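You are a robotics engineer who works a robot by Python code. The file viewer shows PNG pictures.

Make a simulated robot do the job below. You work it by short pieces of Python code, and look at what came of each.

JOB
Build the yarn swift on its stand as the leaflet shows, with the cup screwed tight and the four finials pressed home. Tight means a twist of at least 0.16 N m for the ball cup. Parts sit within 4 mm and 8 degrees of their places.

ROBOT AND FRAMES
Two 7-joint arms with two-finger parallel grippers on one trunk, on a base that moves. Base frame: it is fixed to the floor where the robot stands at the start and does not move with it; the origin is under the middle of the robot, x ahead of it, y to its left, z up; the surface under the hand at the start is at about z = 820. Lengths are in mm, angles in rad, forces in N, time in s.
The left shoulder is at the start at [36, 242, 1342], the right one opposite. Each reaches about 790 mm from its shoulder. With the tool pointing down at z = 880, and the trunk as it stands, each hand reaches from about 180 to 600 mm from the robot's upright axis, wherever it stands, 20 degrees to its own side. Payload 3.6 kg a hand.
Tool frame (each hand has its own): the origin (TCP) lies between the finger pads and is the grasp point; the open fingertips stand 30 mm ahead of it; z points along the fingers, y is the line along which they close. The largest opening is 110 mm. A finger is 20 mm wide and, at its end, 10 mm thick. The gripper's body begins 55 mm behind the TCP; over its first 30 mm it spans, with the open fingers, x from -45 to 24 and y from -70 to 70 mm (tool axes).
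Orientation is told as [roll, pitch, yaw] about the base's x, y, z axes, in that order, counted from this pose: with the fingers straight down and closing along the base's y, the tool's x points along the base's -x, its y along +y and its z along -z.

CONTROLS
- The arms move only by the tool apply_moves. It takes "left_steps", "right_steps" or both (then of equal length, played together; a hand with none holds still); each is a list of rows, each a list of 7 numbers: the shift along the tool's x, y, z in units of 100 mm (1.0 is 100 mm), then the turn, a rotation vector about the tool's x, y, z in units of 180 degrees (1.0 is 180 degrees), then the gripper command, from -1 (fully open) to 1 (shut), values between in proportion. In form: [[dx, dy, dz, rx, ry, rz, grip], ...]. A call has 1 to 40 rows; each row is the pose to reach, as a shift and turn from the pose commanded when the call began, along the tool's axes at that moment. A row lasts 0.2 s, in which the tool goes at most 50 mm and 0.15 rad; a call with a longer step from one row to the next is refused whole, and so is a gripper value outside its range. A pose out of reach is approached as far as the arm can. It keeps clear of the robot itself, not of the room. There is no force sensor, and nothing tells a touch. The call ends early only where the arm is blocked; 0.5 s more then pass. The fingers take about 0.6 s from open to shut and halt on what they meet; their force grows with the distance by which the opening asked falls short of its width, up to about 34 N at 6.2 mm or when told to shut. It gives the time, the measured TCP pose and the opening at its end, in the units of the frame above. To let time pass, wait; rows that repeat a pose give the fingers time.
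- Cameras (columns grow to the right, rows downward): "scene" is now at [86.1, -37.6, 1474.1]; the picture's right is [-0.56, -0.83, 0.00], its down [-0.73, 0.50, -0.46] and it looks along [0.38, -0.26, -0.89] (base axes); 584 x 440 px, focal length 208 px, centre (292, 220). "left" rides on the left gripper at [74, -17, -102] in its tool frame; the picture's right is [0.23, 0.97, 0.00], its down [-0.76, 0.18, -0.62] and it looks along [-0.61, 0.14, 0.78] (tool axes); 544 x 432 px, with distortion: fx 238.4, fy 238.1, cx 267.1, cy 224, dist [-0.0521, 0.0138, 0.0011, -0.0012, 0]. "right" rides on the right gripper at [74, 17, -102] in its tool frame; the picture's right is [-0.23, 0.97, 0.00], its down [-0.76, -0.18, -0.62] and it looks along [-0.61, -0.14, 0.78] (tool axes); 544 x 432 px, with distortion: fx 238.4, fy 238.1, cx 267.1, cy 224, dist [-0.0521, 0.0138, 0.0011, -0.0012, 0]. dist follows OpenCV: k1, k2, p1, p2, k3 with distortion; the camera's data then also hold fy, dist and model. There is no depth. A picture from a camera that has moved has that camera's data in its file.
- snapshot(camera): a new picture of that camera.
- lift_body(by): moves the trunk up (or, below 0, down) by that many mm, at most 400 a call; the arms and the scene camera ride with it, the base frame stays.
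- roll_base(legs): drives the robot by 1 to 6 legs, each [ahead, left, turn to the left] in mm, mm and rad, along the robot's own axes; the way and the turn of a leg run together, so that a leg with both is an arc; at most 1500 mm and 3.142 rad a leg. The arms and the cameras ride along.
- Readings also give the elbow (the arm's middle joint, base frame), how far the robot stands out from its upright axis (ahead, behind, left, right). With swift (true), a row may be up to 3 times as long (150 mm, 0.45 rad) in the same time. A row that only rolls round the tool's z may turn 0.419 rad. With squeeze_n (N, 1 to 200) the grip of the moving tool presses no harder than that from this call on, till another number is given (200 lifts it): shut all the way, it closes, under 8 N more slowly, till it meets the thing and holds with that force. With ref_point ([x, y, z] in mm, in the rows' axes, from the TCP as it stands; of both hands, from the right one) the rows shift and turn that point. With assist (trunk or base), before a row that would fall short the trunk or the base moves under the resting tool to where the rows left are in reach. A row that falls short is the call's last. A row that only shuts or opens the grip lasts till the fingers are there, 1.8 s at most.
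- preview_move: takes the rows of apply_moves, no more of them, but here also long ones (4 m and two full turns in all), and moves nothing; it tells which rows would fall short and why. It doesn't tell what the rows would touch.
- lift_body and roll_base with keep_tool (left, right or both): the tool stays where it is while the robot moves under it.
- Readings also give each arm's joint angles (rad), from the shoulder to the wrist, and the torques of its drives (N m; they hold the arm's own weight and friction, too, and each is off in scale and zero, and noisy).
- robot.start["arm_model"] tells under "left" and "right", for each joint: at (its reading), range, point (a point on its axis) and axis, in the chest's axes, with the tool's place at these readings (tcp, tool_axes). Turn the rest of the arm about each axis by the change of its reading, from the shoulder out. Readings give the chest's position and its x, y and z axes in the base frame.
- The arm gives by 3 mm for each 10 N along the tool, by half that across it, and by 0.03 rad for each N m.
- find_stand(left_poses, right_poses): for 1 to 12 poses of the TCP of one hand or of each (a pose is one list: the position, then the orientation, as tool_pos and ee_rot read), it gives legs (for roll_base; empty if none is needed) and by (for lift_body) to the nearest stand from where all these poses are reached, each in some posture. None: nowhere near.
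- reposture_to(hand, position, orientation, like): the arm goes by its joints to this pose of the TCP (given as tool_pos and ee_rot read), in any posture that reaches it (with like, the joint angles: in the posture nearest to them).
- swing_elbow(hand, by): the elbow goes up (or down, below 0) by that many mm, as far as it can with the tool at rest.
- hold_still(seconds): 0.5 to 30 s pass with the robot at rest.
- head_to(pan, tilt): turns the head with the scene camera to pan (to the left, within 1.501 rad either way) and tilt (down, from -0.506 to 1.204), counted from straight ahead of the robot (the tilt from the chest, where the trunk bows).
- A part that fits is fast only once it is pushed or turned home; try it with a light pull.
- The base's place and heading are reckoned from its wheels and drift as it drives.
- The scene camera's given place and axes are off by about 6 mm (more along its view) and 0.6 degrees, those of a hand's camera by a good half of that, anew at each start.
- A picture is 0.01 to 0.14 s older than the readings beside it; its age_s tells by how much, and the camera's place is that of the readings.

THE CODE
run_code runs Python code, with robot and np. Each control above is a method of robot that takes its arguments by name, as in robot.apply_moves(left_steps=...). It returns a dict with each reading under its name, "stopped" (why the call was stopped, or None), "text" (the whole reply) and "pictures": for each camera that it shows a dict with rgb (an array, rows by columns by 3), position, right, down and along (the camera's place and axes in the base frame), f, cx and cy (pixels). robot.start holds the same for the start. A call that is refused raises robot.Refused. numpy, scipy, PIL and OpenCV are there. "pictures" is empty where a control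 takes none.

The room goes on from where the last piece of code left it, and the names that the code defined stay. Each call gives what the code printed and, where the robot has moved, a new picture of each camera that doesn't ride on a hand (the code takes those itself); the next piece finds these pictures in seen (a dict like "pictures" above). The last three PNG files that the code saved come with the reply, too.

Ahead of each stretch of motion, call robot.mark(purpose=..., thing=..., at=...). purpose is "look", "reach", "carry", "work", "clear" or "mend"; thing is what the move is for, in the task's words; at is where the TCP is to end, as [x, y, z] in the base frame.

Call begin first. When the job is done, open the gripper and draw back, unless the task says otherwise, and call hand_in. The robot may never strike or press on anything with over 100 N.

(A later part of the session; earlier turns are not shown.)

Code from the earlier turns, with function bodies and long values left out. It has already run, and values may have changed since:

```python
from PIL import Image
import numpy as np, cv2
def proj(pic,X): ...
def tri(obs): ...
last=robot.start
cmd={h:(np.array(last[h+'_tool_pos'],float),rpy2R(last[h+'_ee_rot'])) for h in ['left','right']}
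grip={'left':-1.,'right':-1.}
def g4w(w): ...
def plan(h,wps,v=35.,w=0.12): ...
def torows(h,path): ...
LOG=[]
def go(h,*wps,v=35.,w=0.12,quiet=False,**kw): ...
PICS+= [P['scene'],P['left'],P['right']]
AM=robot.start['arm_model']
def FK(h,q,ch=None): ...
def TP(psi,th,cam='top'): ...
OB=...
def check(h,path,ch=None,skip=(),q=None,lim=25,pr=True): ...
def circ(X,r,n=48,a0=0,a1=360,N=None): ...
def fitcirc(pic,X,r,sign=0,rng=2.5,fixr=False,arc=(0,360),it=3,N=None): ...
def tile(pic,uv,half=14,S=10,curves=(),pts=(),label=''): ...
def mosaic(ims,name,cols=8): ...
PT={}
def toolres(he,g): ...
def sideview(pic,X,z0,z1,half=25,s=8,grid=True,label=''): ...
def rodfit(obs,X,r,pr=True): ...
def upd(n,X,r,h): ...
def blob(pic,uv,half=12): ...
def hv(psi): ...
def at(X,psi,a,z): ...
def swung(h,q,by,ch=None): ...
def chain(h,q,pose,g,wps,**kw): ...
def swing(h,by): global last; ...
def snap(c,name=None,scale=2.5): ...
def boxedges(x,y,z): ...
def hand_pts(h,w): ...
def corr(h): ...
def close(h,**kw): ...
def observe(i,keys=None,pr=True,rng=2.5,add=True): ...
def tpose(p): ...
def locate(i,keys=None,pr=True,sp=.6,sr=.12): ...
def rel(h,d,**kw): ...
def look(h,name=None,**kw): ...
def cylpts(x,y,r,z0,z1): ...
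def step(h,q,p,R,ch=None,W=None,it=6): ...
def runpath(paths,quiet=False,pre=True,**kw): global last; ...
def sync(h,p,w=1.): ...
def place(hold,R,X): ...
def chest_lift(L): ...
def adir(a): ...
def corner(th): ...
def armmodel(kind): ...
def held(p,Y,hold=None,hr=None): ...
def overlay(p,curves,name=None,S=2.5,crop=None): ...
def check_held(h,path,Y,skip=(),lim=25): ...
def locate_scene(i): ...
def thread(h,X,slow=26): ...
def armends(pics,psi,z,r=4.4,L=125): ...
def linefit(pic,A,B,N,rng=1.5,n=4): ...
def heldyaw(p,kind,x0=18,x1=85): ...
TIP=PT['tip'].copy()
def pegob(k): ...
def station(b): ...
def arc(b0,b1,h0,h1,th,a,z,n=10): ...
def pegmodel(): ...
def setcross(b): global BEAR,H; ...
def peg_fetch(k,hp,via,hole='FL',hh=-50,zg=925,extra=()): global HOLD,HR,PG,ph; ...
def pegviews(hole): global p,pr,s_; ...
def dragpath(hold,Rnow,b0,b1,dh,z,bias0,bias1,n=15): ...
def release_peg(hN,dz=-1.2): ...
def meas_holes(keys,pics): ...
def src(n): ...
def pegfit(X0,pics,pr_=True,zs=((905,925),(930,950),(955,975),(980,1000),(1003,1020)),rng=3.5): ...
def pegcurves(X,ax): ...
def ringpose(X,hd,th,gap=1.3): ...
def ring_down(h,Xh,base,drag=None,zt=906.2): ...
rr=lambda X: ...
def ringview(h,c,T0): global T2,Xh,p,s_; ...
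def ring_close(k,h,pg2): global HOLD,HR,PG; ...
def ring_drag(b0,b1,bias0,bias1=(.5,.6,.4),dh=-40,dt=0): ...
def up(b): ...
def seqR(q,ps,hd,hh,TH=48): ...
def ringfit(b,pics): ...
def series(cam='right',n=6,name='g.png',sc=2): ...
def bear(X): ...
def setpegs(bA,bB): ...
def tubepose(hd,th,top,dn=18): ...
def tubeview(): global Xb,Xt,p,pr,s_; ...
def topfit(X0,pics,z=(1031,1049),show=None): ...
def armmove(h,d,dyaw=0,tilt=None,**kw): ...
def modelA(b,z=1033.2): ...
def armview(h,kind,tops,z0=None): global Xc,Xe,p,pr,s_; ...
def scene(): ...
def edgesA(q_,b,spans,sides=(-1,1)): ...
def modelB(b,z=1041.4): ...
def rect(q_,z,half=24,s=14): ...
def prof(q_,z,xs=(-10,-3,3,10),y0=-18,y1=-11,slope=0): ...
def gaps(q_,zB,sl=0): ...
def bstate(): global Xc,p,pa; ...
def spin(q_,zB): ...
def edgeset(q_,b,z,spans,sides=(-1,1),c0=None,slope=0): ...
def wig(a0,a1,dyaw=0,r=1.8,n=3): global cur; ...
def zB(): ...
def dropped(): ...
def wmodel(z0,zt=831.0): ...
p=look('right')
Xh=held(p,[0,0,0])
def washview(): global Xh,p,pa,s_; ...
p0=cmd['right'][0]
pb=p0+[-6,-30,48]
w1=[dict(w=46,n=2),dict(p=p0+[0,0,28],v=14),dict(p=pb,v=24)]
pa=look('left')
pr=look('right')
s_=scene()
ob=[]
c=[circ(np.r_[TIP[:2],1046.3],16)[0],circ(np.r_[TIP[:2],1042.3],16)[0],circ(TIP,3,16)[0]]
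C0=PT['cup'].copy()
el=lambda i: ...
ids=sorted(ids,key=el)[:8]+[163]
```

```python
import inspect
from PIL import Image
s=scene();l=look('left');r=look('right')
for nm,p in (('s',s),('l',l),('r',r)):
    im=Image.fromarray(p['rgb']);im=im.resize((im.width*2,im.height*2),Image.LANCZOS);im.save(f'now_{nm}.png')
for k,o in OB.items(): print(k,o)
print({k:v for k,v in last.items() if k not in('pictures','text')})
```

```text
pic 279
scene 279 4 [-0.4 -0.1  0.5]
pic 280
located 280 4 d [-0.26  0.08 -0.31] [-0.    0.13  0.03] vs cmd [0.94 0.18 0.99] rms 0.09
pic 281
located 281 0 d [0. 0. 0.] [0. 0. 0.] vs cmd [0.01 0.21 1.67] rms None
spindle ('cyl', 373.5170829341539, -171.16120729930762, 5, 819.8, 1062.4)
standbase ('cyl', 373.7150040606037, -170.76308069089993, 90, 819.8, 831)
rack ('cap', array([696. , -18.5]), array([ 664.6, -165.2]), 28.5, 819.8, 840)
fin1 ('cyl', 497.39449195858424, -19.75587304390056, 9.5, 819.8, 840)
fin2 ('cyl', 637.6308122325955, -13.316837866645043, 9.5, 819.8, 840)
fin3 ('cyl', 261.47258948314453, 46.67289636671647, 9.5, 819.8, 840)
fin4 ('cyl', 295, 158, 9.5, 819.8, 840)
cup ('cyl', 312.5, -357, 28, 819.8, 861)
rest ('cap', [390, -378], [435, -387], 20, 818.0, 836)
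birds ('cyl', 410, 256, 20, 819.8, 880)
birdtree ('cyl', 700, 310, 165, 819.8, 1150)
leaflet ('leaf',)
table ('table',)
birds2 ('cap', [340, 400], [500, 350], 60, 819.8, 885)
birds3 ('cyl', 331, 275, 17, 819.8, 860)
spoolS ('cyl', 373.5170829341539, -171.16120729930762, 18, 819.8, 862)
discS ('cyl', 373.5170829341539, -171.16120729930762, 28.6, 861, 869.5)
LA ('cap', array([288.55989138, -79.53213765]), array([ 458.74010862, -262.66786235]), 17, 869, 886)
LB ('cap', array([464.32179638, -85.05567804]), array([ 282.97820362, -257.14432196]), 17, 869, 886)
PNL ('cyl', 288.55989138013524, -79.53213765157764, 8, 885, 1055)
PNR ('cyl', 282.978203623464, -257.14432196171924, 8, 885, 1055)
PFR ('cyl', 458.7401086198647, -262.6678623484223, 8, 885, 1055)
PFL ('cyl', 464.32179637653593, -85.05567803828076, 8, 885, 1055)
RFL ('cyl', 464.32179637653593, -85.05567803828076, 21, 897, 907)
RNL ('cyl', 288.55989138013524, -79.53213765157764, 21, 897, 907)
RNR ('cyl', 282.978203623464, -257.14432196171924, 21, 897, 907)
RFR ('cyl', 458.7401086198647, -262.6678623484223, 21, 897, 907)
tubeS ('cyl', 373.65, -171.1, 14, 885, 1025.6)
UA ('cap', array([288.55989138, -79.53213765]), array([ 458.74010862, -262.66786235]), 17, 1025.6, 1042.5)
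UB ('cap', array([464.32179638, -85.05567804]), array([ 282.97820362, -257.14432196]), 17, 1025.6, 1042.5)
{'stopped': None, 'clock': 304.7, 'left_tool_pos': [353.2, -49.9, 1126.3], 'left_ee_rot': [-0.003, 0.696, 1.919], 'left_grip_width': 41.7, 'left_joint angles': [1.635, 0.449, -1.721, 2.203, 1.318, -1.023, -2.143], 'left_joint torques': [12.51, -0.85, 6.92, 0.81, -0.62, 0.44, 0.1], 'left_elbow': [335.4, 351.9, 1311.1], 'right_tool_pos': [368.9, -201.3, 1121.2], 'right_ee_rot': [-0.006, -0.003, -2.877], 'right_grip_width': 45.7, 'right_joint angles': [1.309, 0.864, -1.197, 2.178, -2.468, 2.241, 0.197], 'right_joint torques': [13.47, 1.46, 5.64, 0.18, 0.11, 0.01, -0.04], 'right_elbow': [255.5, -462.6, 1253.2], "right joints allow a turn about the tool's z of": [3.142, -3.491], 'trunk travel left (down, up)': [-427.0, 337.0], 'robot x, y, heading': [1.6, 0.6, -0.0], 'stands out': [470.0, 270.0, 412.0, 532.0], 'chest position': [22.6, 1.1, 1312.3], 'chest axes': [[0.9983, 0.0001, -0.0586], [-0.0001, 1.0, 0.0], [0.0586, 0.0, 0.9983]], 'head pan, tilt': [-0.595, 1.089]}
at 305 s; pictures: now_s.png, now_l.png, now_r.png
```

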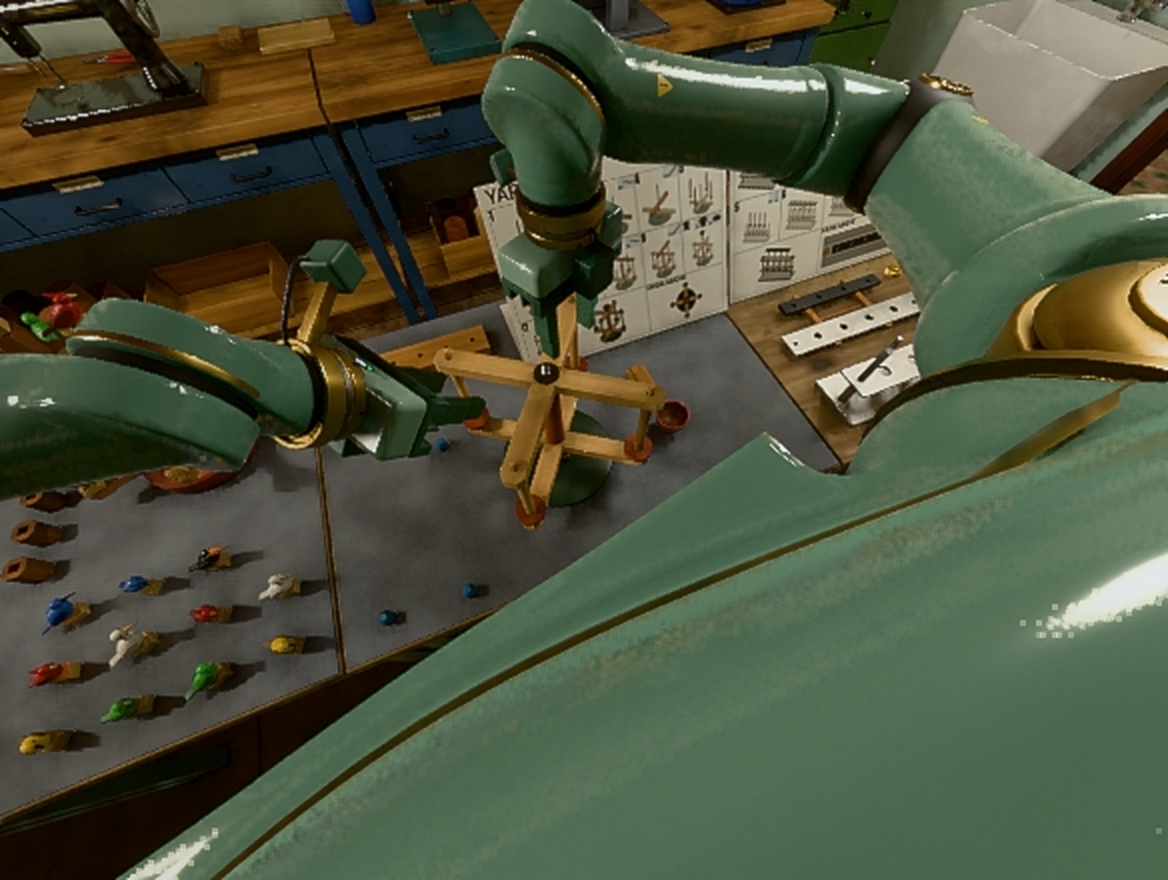

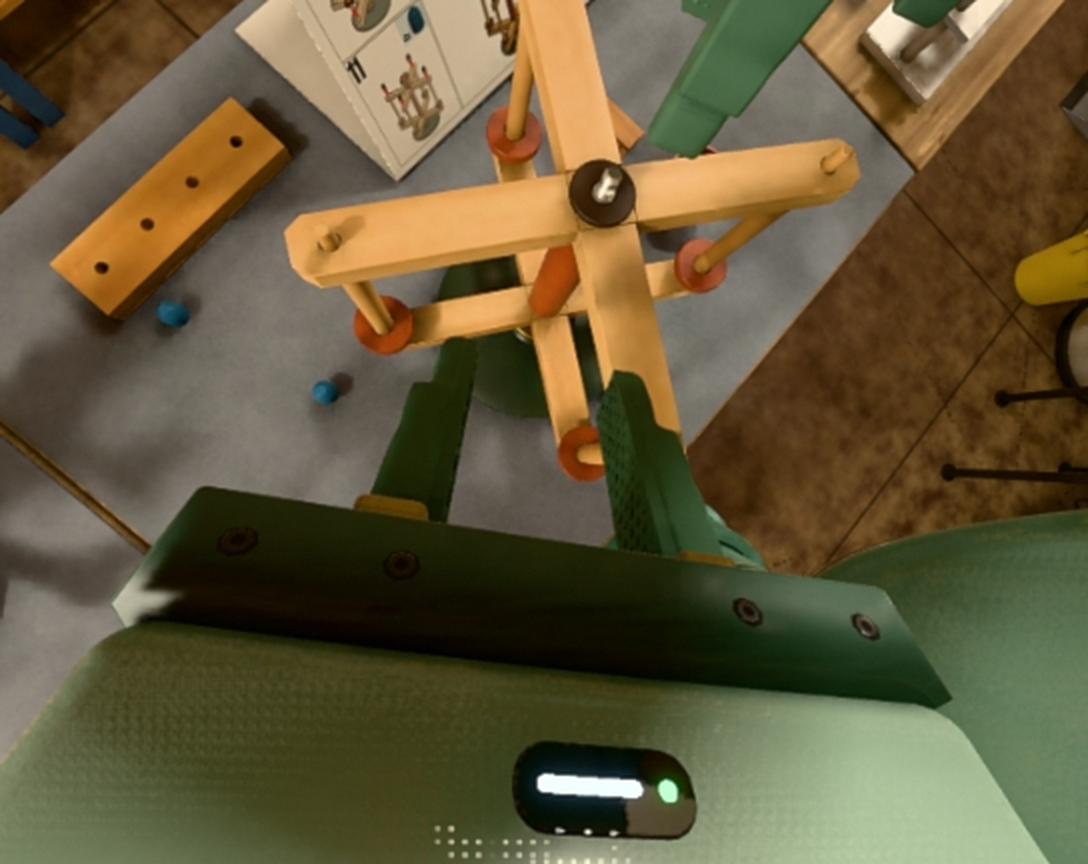

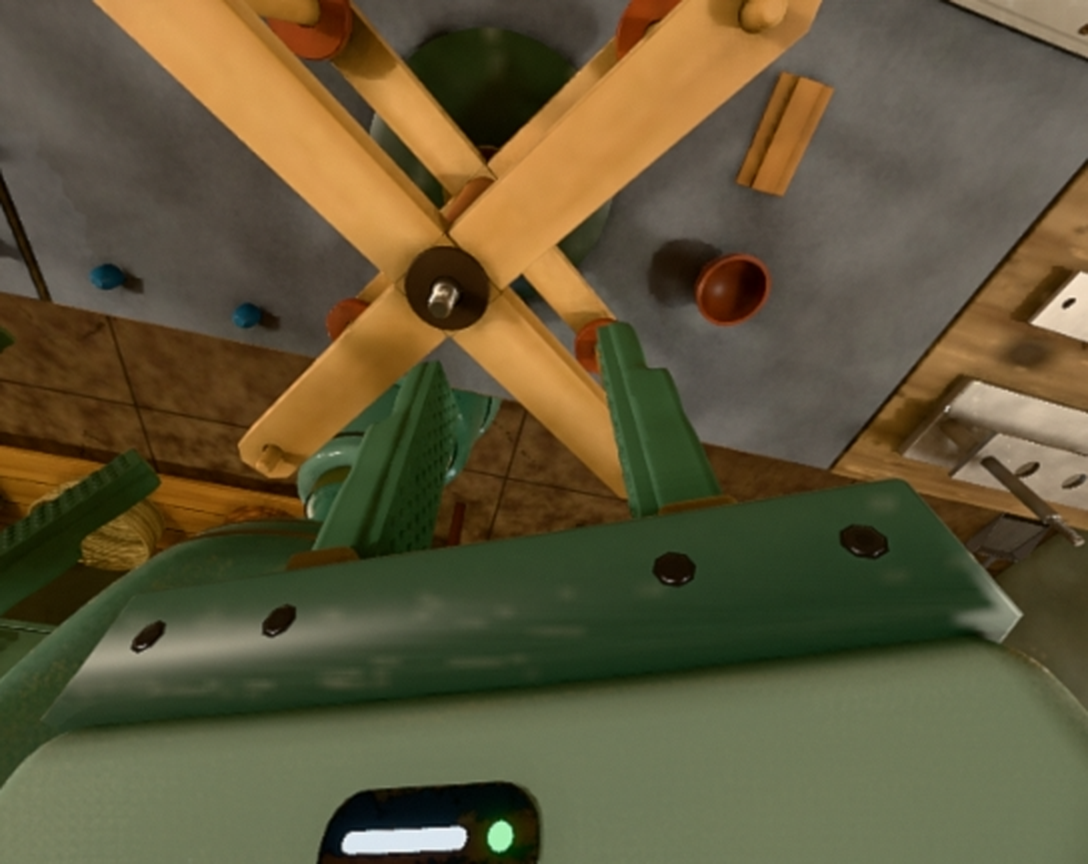

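```python
C0=PT['cup'].copy();OB['cup']=('cyl',C0[0],C0[1],28,819.8,861)
print(AM['right']['range'])
for psi in (-20,-45,-70):
    print('psi',psi)
    wps=[dict(p=(385,-350,1112),R=TP(psi*.4,0),w=76),dict(p=(350,-378,1010),R=TP(psi,0)),dict(p=(C0[0]+4,C0[1]-6,905),R=TP(psi,0)),dict(p=(C0[0],C0[1],856))]
    q,pose,g=chain('right',None,cmd['right'],grip['right'],wps,skip=('cup','table'))
    for psi0 in (170,):
        wps=[dict(p=(C0[0]+4,C0[1]-6,905)),dict(p=(365,-372,1020),R=TP(psi+20,0)),dict(p=(385,-345,1118),R=TP(20,0)),dict(p=(TIP[0],TIP[1],1118),R=TP(psi0,0),wr=.15)]
        q2,pose2,g2=chain('right',q,pose,g4w(55),wps,skip=('cup','table'))
        q3,pose3,g3=chain('right',q2,pose2,g2,[dict(p=(TIP[0],TIP[1],1095)),dict(R=TP(60,0),wr=.2),dict(R=TP(-50,0),wr=.2),dict(R=TP(-150,0),wr=.2)],skip=('cup','table'))
# j7 torque history
T=np.array([[l[1]['right_joint torques'][6],l[1]['right_joint angles'][6],l[1]['clock']] for l in LOG if 'right_joint torques' in l[1]])
print(np.round(T[-40:].T,2))
```

```text
[[-1.15192, 2.96706], [-0.40143, 2.56563], [-2.56563, 2.56563], [0.03491, 2.51327], [-2.86234, 2.86234], [-2.86234, 2.86234], [-3.00197, 3.00197]]
psi -20
  rows 15 ikerr 0.0 margin [1.67 1.2  1.23 0.33 0.36 0.67 2.19] min|j6| 1.26 qend [ 0.67  1.19 -1.34  1.9  -2.5   1.26  0.82] elbow [ 129. -519. 1198.]
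  clear: [(('body', 'RNR'), 22, 14)]
  rows 27 ikerr 0.0 margin [1.34 1.21 0.98 0.36 0.38 0.83 0.77] min|j6| 1.3 qend [ 1.63  0.81 -1.58  2.15 -2.19  1.9  -2.24] elbow [ 279. -445. 1311.]
  clear: []
  rows 30 ikerr 4.9 margin [1.39 1.14 0.96 0.37 0.19 0.51 0.  ] min|j6| 1.85 qend [ 1.16  0.74 -1.12  2.14 -2.68  2.36  3.  ] elbow [ 269. -431. 1211.]
  clear: [(('fing', 'spindle'), 22, 13), (('fing', 'UA'), 22, 0), (('fing', 'UB'), 22, 0)]
psi -45
  rows 15 ikerr 0.0 margin [1.67 1.21 1.28 0.33 0.34 0.66 1.77] min|j6| 1.28 qend [ 0.62  1.18 -1.28  1.9  -2.52  1.28  1.23] elbow [ 126. -519. 1195.]
  clear: []
  rows 31 ikerr 0.0 margin [1.34 1.21 0.98 0.36 0.37 0.83 0.77] min|j6| 1.32 qend [ 1.63  0.81 -1.58  2.15 -2.18  1.9  -2.24] elbow [ 279. -445. 1311.]
  clear: []
  rows 30 ikerr 4.9 margin [1.39 1.14 0.96 0.37 0.19 0.51 0.  ] min|j6| 1.85 qend [ 1.16  0.74 -1.12  2.14 -2.68  2.36  3.  ] elbow [ 269. -431. 1211.]
  clear: [(('fing', 'spindle'), 22, 13), (('fing', 'UA'), 22, 0), (('fing', 'UB'), 22, 0)]
psi -70
  rows 20 ikerr 0.0 margin [1.67 1.21 1.32 0.33 0.34 0.65 1.34] min|j6| 1.29 qend [ 0.6   1.18 -1.25  1.9  -2.53  1.29  1.66] elbow [ 124. -519. 1192.]
  clear: [(('fing', 'rest'), 19, 19)]
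  rows 35 ikerr 0.0 margin [1.33 1.21 0.97 0.36 0.37 0.84 0.77] min|j6| 1.33 qend [ 1.64  0.81 -1.6   2.15 -2.18  1.89 -2.23] elbow [ 279. -445. 1313.]
  clear: []
  rows 30 ikerr 4.9 margin [1.38 1.14 0.95 0.37 0.19 0.51 0.  ] min|j6| 1.84 qend [ 1.16  0.74 -1.12  2.14 -2.68  2.36  3.  ] elbow [ 269. -431. 1211.]
  clear: [(('fing', 'spindle'), 22, 13), (('fing', 'UA'), 22, 0), (('fing', 'UB'), 22, 0)]
[[ -0.02  -0.02  -0.02   0.01   0.04  -0.03   0.     0.01   0.     0.     0.01   0.     0.    -0.02   0.04   0.03   0.01   0.02  -0.02   0.04   0.    -0.01  -0.03  -0.04   0.03  -0.01   0.06   0.1
    0.08  -0.08   0.03   0.04   0.04   0.     0.    -0.04   0.03   0.05   0.06  -0.04]
 [ -1.96  -1.96  -1.96  -1.96  -1.97  -1.96  -1.96  -1.96  -1.96  -1.96  -1.96  -1.96  -1.96  -1.96   0.2    0.19   0.2   -0.24  -0.23  -0.22  -0.21  -0.2   -0.28  -0.17  -0.17  -0.2   -0.2   -0.2
   -0.19  -0.18  -0.18  -0.3    0.27   0.26   0.26   0.27   0.26   0.26   0.27   0.2 ]
 [237.5  241.5  242.9  245.3  247.4  250.4  251.4  252.   256.3  257.2  258.5  260.   260.9  263.5  267.7  268.8  269.3  274.8  275.8  277.2  278.9  279.8  281.7  283.2  283.9  284.7  285.6  286.4
  287.1  288.1  288.9  290.9  294.2  295.2  296.2  297.   300.8  302.   302.8  304.7 ]]
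at 305 s; pictures: none, as the robot has not moved
```

```python
psi=-45
LV=dict(p=(373,-42,1105),R=TP(-90,62))
qL=check('left',plan('left',[LV]))
wr_=[dict(p=(385,-350,1112),R=TP(psi*.4,0),w=76),dict(p=(350,-378,1010),R=TP(psi,0)),dict(p=(C0[0]+4,C0[1]-6,905),R=TP(psi,0)),dict(p=(C0[0],C0[1],856)),
 dict(p=(C0[0]+4,C0[1]-6,905)),dict(p=(365,-372,1020),R=TP(psi+20,0)),dict(p=(385,-345,1118),R=TP(20,0)),dict(p=(TIP[0],TIP[1],1118),R=TP(170,0)),dict(p=(TIP[0],TIP[1],1095))]+[dict(R=TP(a,0)) for a in range(140,-171,-30)]
pr=plan('right',[dict(w_,wr=9) for w_ in wr_],v=999);pl=plan('left',[dict(LV,wr=9)],v=999);pl=pl+[pl[-1]]*(len(pr)-len(pl))
r=robot.preview_move(left_steps=torows('left',pl),right_steps=torows('right',pr));print(len(pr),r['text'])
```

```text
rows 5 ikerr 73.2 margin [1.39 0.9  0.73 0.32 1.12 1.96 0.  ] min|j6| 0.38 qend [ 1.34  0.63 -1.63  2.02  1.74 -0.48 -3.  ] elbow [ 299.  404. 1233.]
  clear: []
20 every row is in reach
at 305 s; pictures: scene
```

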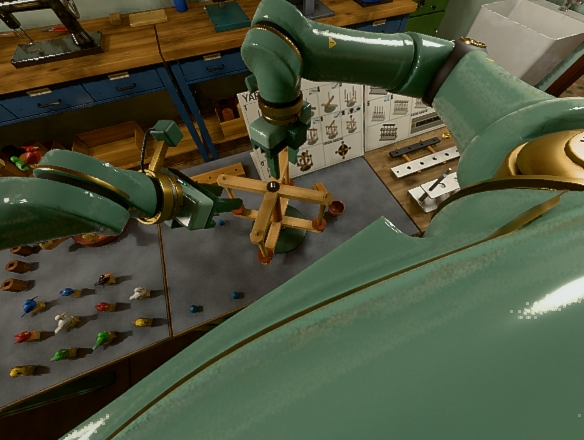

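```python
for hd,tl in ((-70,50),(-70,55),(-70,60),(-75,52),(-65,58),(-80,50)):
    R=TP(hd,tl);P=np.r_[(TIP-hv(hd)*135)[:2],1112];print(hd,tl,np.round(P))
    qL=check('left',plan('left',[dict(p=P,R=R)],w=.05))
    cam=P+R@[74,-17,-102];al=R@[-.61,.14,.78];dn=R@[-.76,.18,-.62];ri=R@[.23,.97,0]
    for z in (1047,1100):
        d=np.r_[TIP[:2],z]-cam;print('   z',z,'px',np.round([267+238*d@ri/(d@al),224+238*d@dn/(d@al)]),'D',round(np.linalg.norm(d)),'wrist',np.round(FK('left',qL)[2][5]))
    print('  ',robot.preview_move(left_steps=torows('left',plan('left',[dict(p=P,R=R)])))['text'])
```

```text
-70 50 [ 327.  -45. 1112.]
  rows 4 ikerr 0.0 margin [1.38 0.87 0.85 0.18 1.64 1.85 0.89] min|j6| 0.99 qend [ 1.44  0.54 -1.69  2.33  0.96 -0.99 -2.04] elbow [ 319.  378. 1255.]
  clear: []
   z 1047 px [276.  91.] D 251 wrist [ 278.   92. 1234.]
   z 1100 px [292.  36.] D 214 wrist [ 278.   92. 1234.]
   every row is in reach
-70 55 [ 327.  -45. 1112.]
  rows 6 ikerr 0.0 margin [1.37 0.87 0.85 0.17 1.63 1.85 0.89] min|j6| 0.93 qend [ 1.36  0.58 -1.67  2.35  0.82 -0.93 -2.05] elbow [ 308.  389. 1234.]
  clear: []
   z 1047 px [272. 105.] D 255 wrist [ 274.  102. 1221.]
   z 1100 px [287.  52.] D 220 wrist [ 274.  102. 1221.]
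   every row is in reach
-70 60 [ 327.  -45. 1112.]
  rows 7 ikerr 0.0 margin [1.38 0.87 0.85 0.16 1.64 1.86 0.88] min|j6| 0.86 qend [ 1.27  0.61 -1.64  2.35  0.69 -0.86 -2.07] elbow [ 296.  398. 1213.]
  clear: []
   z 1047 px [269. 118.] D 260 wrist [ 271.  110. 1207.]
   z 1100 px [283.  68.] D 226 wrist [ 271.  110. 1207.]
   every row is in reach
-75 52 [ 339.  -41. 1112.]
  rows 5 ikerr 0.0 margin [1.37 0.87 0.85 0.23 1.61 1.87 0.72] min|j6| 0.82 qend [ 1.44  0.59 -1.69  2.28  1.02 -0.82 -2.28] elbow [ 312.  391. 1256.]
  clear: []
   z 1047 px [274.  96.] D 253 wrist [ 300.  103. 1229.]
   z 1100 px [290.  42.] D 216 wrist [ 300.  103. 1229.]
   every row is in reach
-65 58 [ 317.  -49. 1112.]
  rows 7 ikerr 0.0 margin [1.37 0.86 0.85 0.11 1.64 1.79 0.92] min|j6| 1.02 qend [ 1.28  0.55 -1.66  2.4   0.66 -1.07 -1.86] elbow [ 305.  381. 1212.]
  clear: []
   z 1047 px [270. 113.] D 258 wrist [ 249.   97. 1213.]
   z 1100 px [285.  62.] D 224 wrist [ 249.   97. 1213.]
   every row is in reach
-80 50 [ 350.  -39. 1112.]
  rows 5 ikerr 0.0 margin [1.36 0.88 0.84 0.3  1.58 1.89 0.47] min|j6| 0.72 qend [ 1.51  0.59 -1.72  2.2   1.23 -0.72 -2.54] elbow [ 315.  391. 1273.]
  clear: []
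   z 1047 px [276.  91.] D 251 wrist [ 325.  105. 1234.]
   z 1100 px [292.  36.] D 214 wrist [ 325.  105. 1234.]
   every row is in reach
at 305 s; pictures: scene
```

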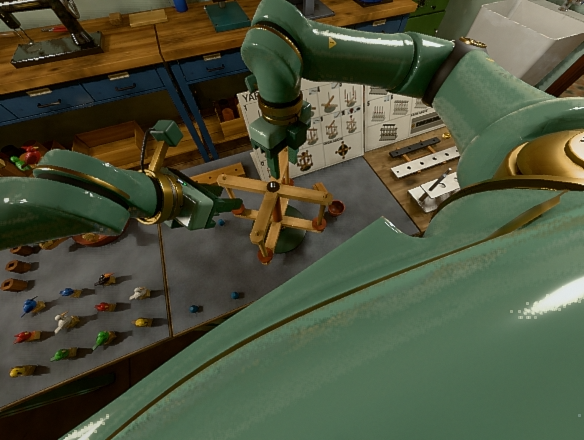

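```python
LV=dict(p=np.r_[(TIP-hv(-76)*135)[:2],1104],R=TP(-76,57),n=8)
pl=plan('left',[LV]);check('left',pl)
psi=-45
pr=plan('right',[dict(p=(385,-350,1112),R=TP(psi*.4,0),w=76),dict(p=(350,-378,1010),R=TP(psi*.85,0)),dict(p=(C0[0]+2,C0[1]-3,905),R=TP(psi,0))]);check('right',pr,skip=('table',))
robot.mark(purpose='reach',thing='ball cup',at=[float(C0[0]),float(C0[1]),856.])
runpath({'right':pr,'left':pl})
pc1=look('right','r.png');pl0=look('left','l.png')
X,rr,e=fitcirc(pc1,C0,27.8,rng=4);print(X,rr,e)
```

```text
rows 8 ikerr 0.0 margin [1.37 0.87 0.85 0.25 1.6  1.87 0.66] min|j6| 0.7 qend [ 1.35  0.63 -1.68  2.26  0.9  -0.7  -2.34] elbow [ 301.  402. 1235.]
  clear: []
  rows 13 ikerr 0.0 margin [1.67 1.21 1.34 0.33 0.38 0.66 1.81] min|j6| 1.39 qend [ 0.66  1.27 -1.22  2.02 -2.48  1.39  1.2 ] elbow [ 118. -530. 1220.]
  clear: [(('fing', 'cup'), 17, 12)]
right pos [ 314.3 -360.4  906.2] rpy [  0.1  -0.5 135.2] w 75.9 err [-2.2  0.   1.2] [0.28 0.37 0.22] q [ 0.56  1.25 -1.1   2.02 -2.5   1.44  1.16] elb [111.4, -529.7, 1213.7]
left pos [ 341.5  -39.8 1105.3] rpy [  0.2  56.7 104. ] w 41.7 err [0.5 0.8 1.3] [ 0.25  0.16 -0.15] q [ 1.37  0.63 -1.69  2.26  0.92 -0.69 -2.35] elb [298.2, 403.6, 1239.2]
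t 307.7 stopped None chest [22.5, 0.8, 1312.3]
pic 282
located 282 0 d [0. 0. 0.] [0. 0. 0.] vs cmd [-2.24  0.05  1.2 ] rms None
pic 283
located 283 4 d [-0.03  0.22 -0.31] [0.07 0.07 0.03] vs cmd [0.46 0.99 0.99] rms 0.11
[ 312.32874568 -358.53191007  861.20404745] 27.928063416060755 0.2109807175136832
at 308 s; pictures: scene, r.png, l.png
```

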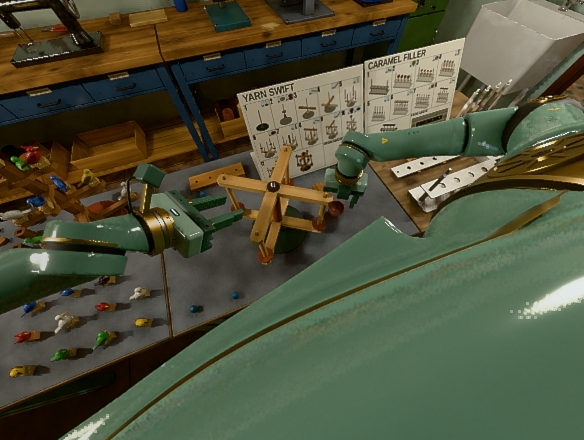

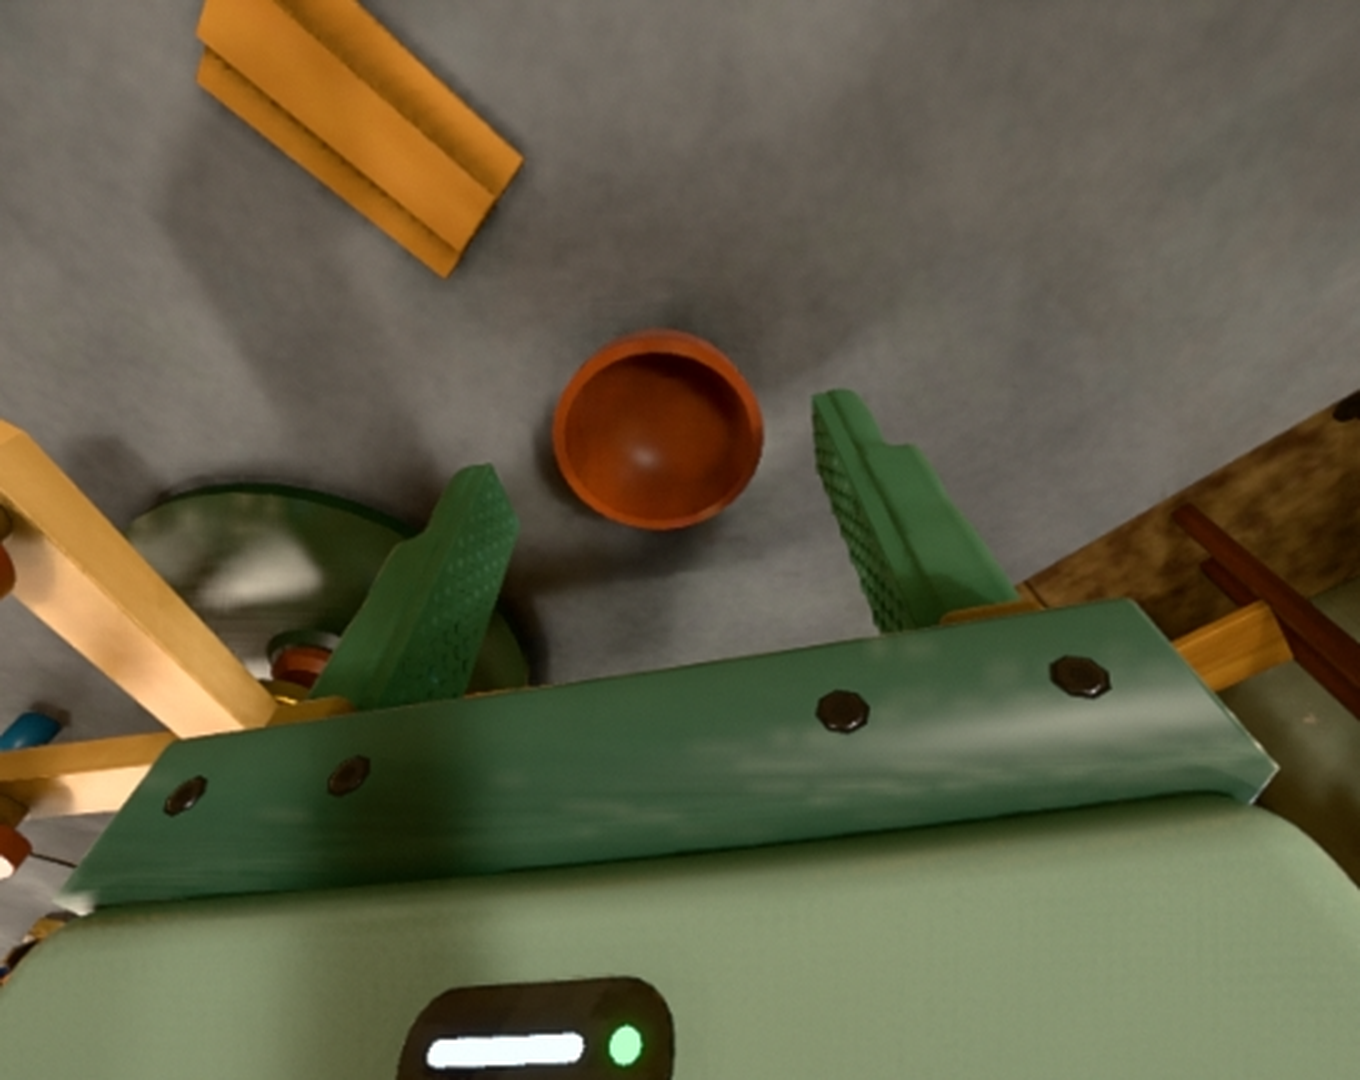

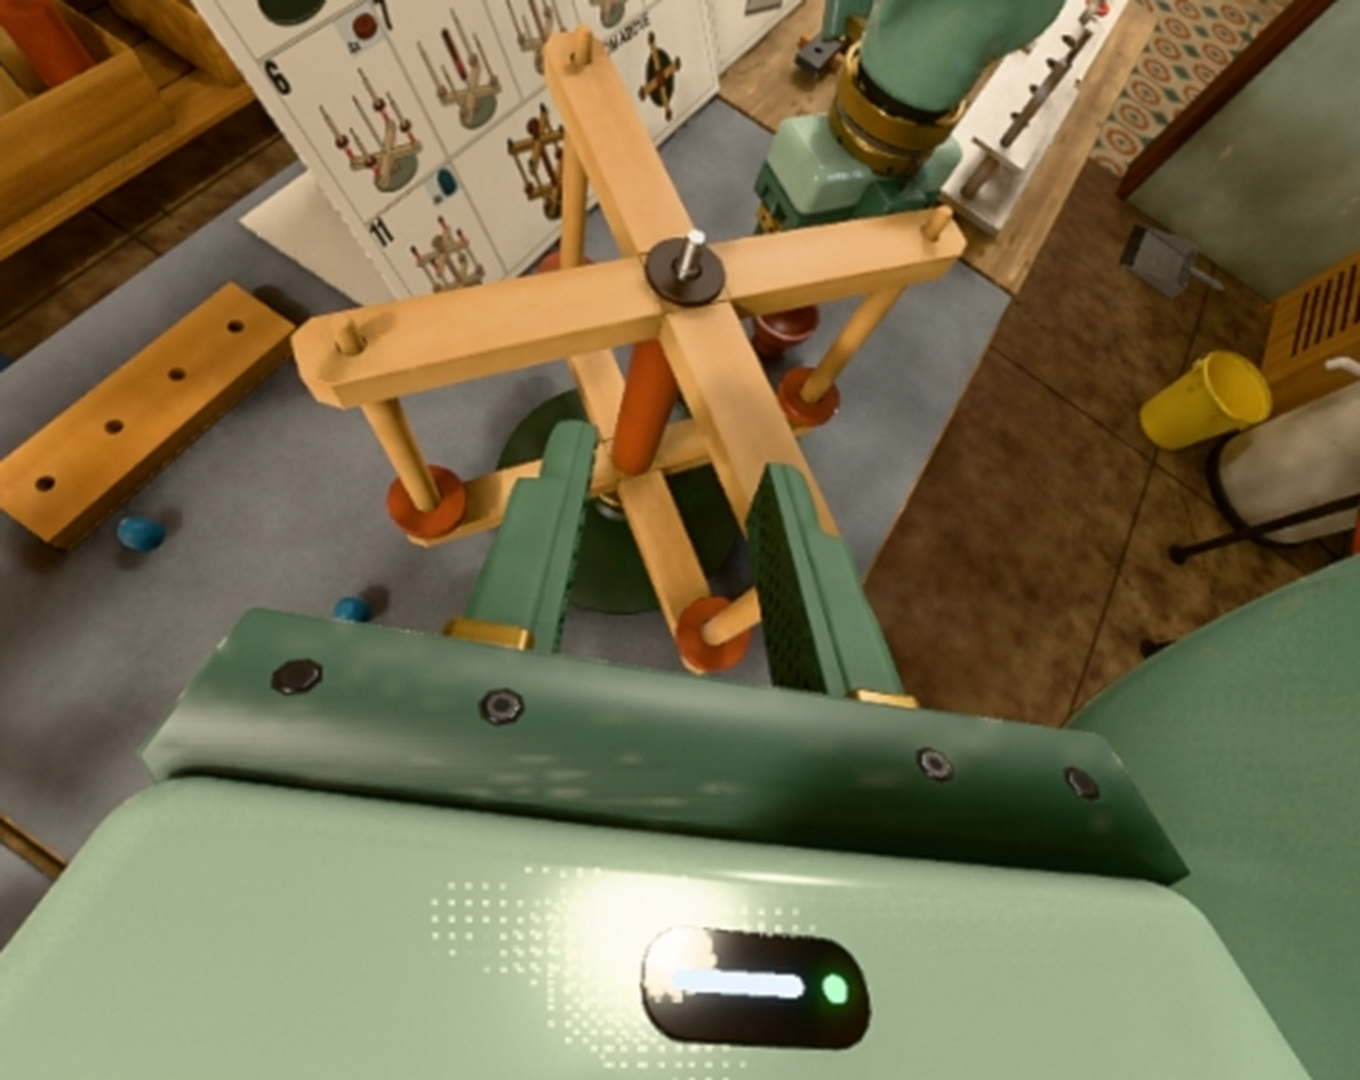

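```python
ims=[]
cands=[i for i,p in enumerate(PICS) if i>=200 and p['rgb'].shape[1]==544 and 30<proj(p,C0)[0]<510 and 30<proj(p,C0)[1]<250 and np.linalg.norm(p['position']-C0)<330]
print(cands,[round(np.linalg.norm(PICS[i]['position']-C0)) for i in cands])
for z in (859,861,863):
    Xi,ri,e=fitcirc(pc1,[312,-358,z],24.5,rng=2.5);Xo,ro,e2=fitcirc(pc1,[312,-358,z],27.9,rng=2,arc=(45,225))
    print(z,np.round(Xi,2),round(ri,2),round(e,2),np.round(Xo,2),round(ro,2),round(e2,2))
    for i in cands[-4:]+[281]:
        Xj,rj,e=fitcirc(PICS[i],[312,-358,z],ri,rng=2.0);print('    ',i,np.round(Xj,2),round(rj,2),round(e,2))
Xi,ri,e=fitcirc(pc1,[312,-358,861],24.5,rng=2.5)
ims.append(tile(pc1,proj(pc1,Xi),55,7,[circ(Xi,ri,60)[0],circ(Xi,27.9,60)[0]]))
ims.append(tile(pc1,proj(pc1,Xi),55,7))
mosaic(ims,'m.png')
```

```text
[282] [161]
859 [ 311.68 -357.35  859.  ] 25.17 0.1 [ 311.67 -357.35  859.  ] 28.31 0.12
     282 [ 311.66 -357.36  859.  ] 25.17 0.08
     281 [ 312.31 -357.03  859.  ] 26.36 0.3
861 [ 312.21 -358.28  861.  ] 24.81 0.12 [ 312.22 -358.26  861.  ] 27.92 0.11
     282 [ 312.21 -358.26  861.  ] 24.83 0.07
     281 [ 313.45 -358.03  861.  ] 24.8 0.1
863 [ 311.97 -357.49  863.  ] 26.06 0.43 [ 312.77 -359.21  863.  ] 27.52 0.1
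     282 [ 312.02 -357.51  863.  ] 26.05 0.42
     281 [ 313.92 -355.32  863.  ] 26.02 0.29
at 308 s; pictures: m.png
```

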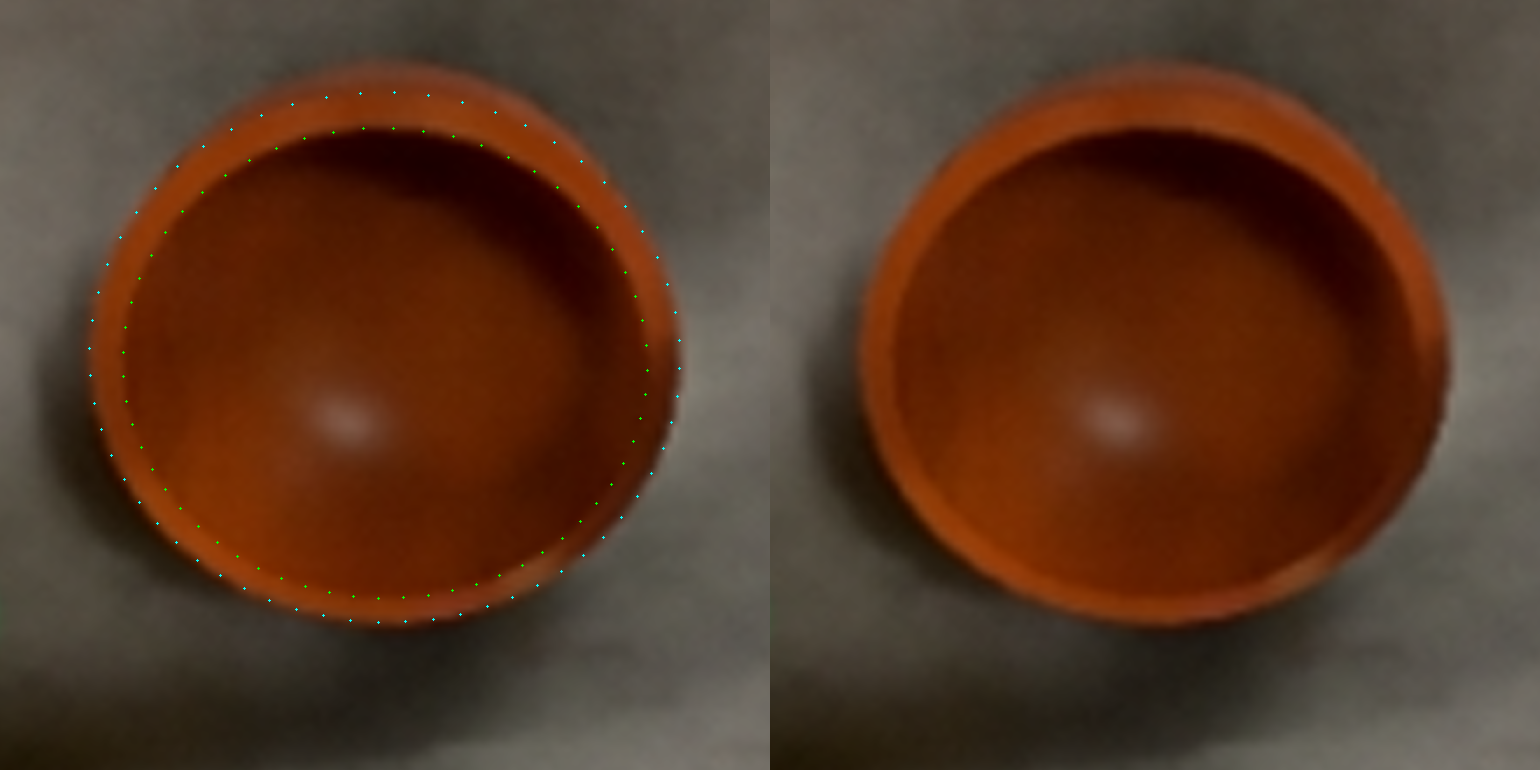

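```python
C1=np.array([312.2,-358.3,860.5])
go('right',dict(p=(C1[0]+1.3,C1[1],857),w=68,v=20))
pc2=look('right')
def cupfit(p,X0,r=24.9,pr=True):
    Xi,ri,e=fitcirc(p,X0,r,rng=3);Xo,ro,e2=fitcirc(p,Xi,28,rng=2)
    pt,Rt=tpose(p)
    if pr: print('inner',np.round(Xi,2),round(ri,2),round(e,2),'outer',np.round(Xo,2),round(ro,2),round(e2,2),'tool',np.round(Rt.T@(Xi-pt),2))
    return Xi,ri
for z in (859,860,861): Xi,ri=cupfit(pc2,[C1[0],C1[1],z])
mosaic([tile(pc2,proj(pc2,Xi),90,5,[circ(Xi,ri,60)[0],circ(Xi,27.9,60)[0]])],'m.png')
```

```text
right pos [ 313.6 -357.1  858.2] rpy [  0.   -0.6 135.3] w 67.8 err [0.1 1.2 1.2] [0.4  0.41 0.28] q [ 0.5   1.17 -1.12  1.9  -2.55  1.34  1.17] elb [114.6, -521.5, 1185.0]
t 308.7 stopped None chest [22.6, 0.9, 1312.3]
pic 284
located 284 0 d [0. 0. 0.] [0. 0. 0.] vs cmd [0.1 1.2 1.2] rms None
inner [ 311.61 -357.87  859.  ] 26.12 0.78 outer [ 312.92 -358.04  859.  ] 27.08 0.51 tool [-0.88  1.94 -0.79]
inner [ 311.64 -358.03  860.  ] 25.83 0.87 outer [ 312.16 -357.77  860.  ] 26.87 0.53 tool [-0.76  2.04 -1.79]
inner [ 312.16 -358.53  861.  ] 25.65 0.73 outer [ 314.16 -357.72  861.  ] 27.91 0.15 tool [-0.05  2.03 -2.8 ]
at 309 s; pictures: scene, m.png
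```

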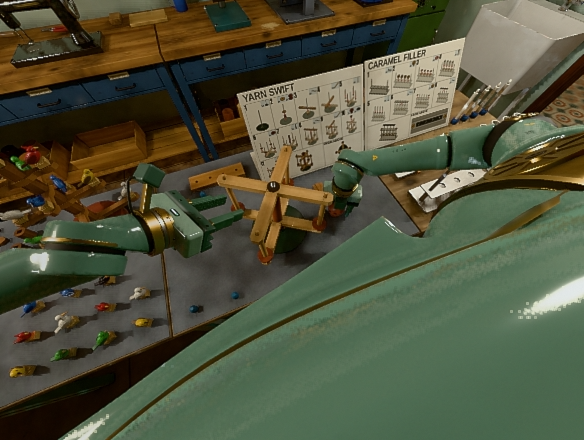

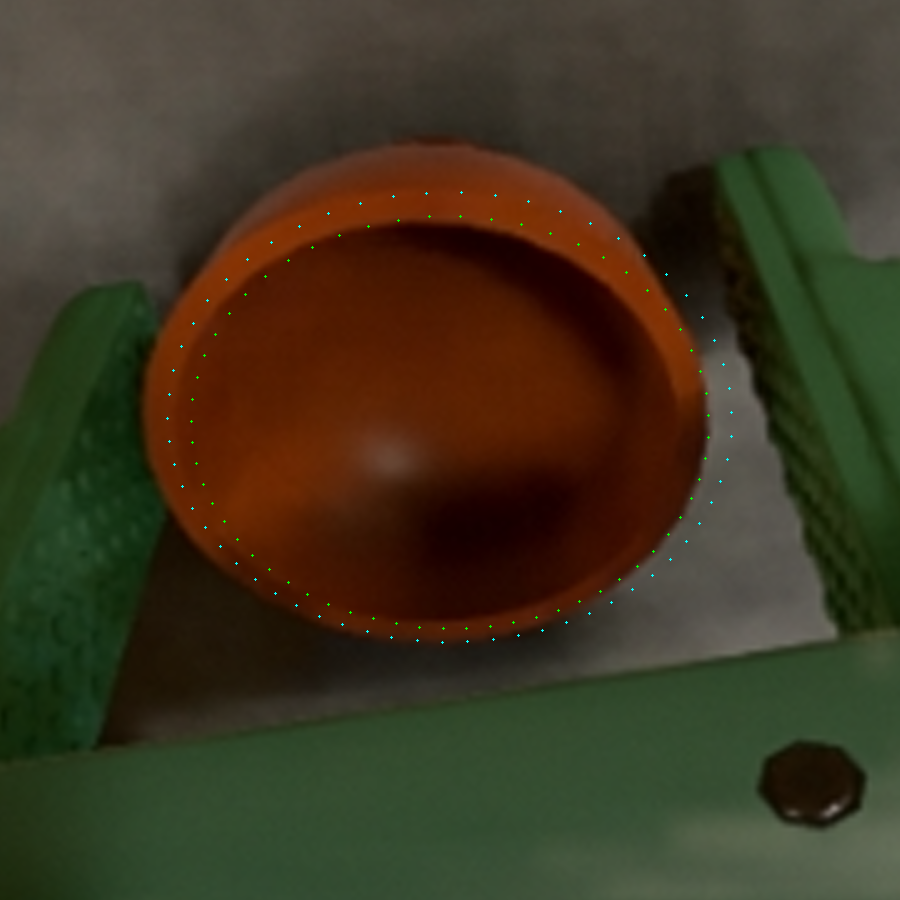

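```python
pc3=look('right')
for p in (pc2,pc3):
  for z in (859,860,861,862): Xi,ri=cupfit(p,[314.2-(861-z)*.5,-357.7+(861-z)*.5,z])
Xi,ri=cupfit(pc3,[314.2,-357.7,861])
mosaic([tile(pc3,proj(pc3,Xi),90,5,[circ(Xi,ri,60)[0],circ(Xi,27.9,60)[0],circ(np.r_[Xi[:2],820],14.5,60)[0]])],'m.png')
```

```text
pic 285
located 285 0 d [0. 0. 0.] [0. 0. 0.] vs cmd [0.1 1.2 1.2] rms None
inner [ 313.54 -356.14  859.  ] 25.36 0.14 outer [ 313.54 -356.19  859.  ] 28.5 0.17 tool [-0.73 -0.64 -0.79]
inner [ 313.92 -356.83  860.  ] 25.09 0.16 outer [ 313.92 -356.84  860.  ] 28.22 0.17 tool [ 0.02 -0.42 -1.8 ]
inner [ 314.29 -357.48  861.  ] 24.84 0.16 outer [ 314.3  -357.55  861.  ] 27.92 0.2 tool [ 0.73 -0.22 -2.81]
inner [ 314.67 -358.16  862.  ] 24.58 0.15 outer [ 314.68 -358.2   862.  ] 27.62 0.18 tool [ 1.47  0.   -3.81]
inner [ 313.53 -356.15  859.  ] 25.36 0.11 outer [ 313.54 -356.2   859.  ] 28.52 0.19 tool [-0.73 -0.62 -0.79]
inner [ 313.9  -356.84  860.  ] 25.08 0.09 outer [ 313.93 -356.87  860.  ] 28.23 0.19 tool [ 0.01 -0.4  -1.8 ]
inner [ 314.3 -357.5  861. ] 24.82 0.08 outer [ 314.28 -357.55  861.  ] 27.94 0.18 tool [ 0.75 -0.2  -2.81]
inner [ 314.66 -358.17  862.  ] 24.57 0.08 outer [ 314.69 -358.25  862.  ] 27.62 0.2 tool [ 1.46  0.01 -3.81]
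inner [ 314.3 -357.5  861. ] 24.82 0.08 outer [ 314.28 -357.55  861.  ] 27.94 0.18 tool [ 0.75 -0.2  -2.81]
at 309 s; pictures: m.png
```

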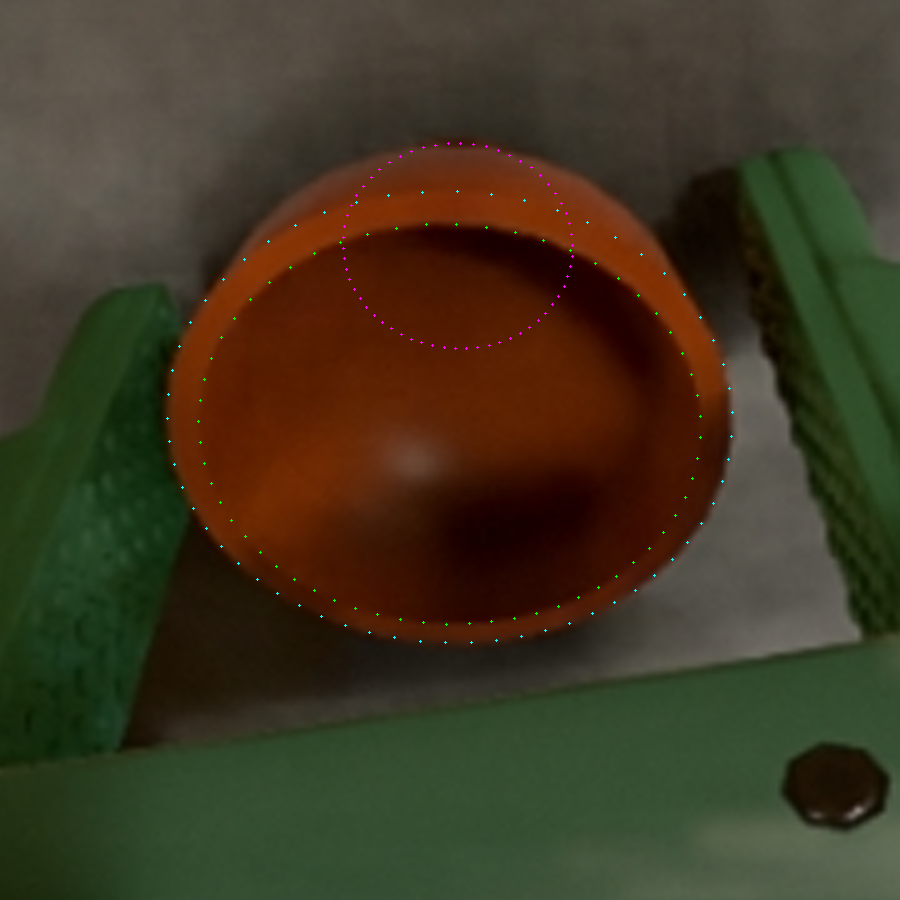

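```python
go('right',rel('right',(0.4,-0.4,0)),quiet=True) if False else None
close('right',squeeze_n=20)
pc4=look('right','r.png');Xi,ri=cupfit(pc4,[314.2,-357.5,860.8])
pt,Rt=tpose(pc4);HOLD=Rt.T@(np.r_[Xi[:2],819.8]-pt);HR=Rt.T.copy();CH=Xi[2]-819.8;print(HOLD,last['right_joint torques'])
```

```text
right pos [ 313.6 -356.7  858.7] rpy [ -0.1  -0.2 135.3] w 52.8 err [0.1 1.6 1.7] [0.2  0.04 0.28] q [ 0.49  1.17 -1.12  1.91 -2.56  1.34  1.18] elb [111.8, -518.4, 1189.4]
t 309.9 stopped None chest [22.5, 0.9, 1312.3]
pic 286
located 286 0 d [0. 0. 0.] [0. 0. 0.] vs cmd [0.1 1.6 1.7] rms None
inner [ 314.04 -356.86  860.8 ] 24.94 0.18 outer [ 314.11 -356.98  860.8 ] 28.07 0.22 tool [ 0.41 -0.2  -2.1 ]
[ 0.53730882 -0.11673498 38.89887439] [6.68, 8.95, 4.11, 2.62, 0.29, 0.0, 0.03]
at 310 s; pictures: scene, r.png
```

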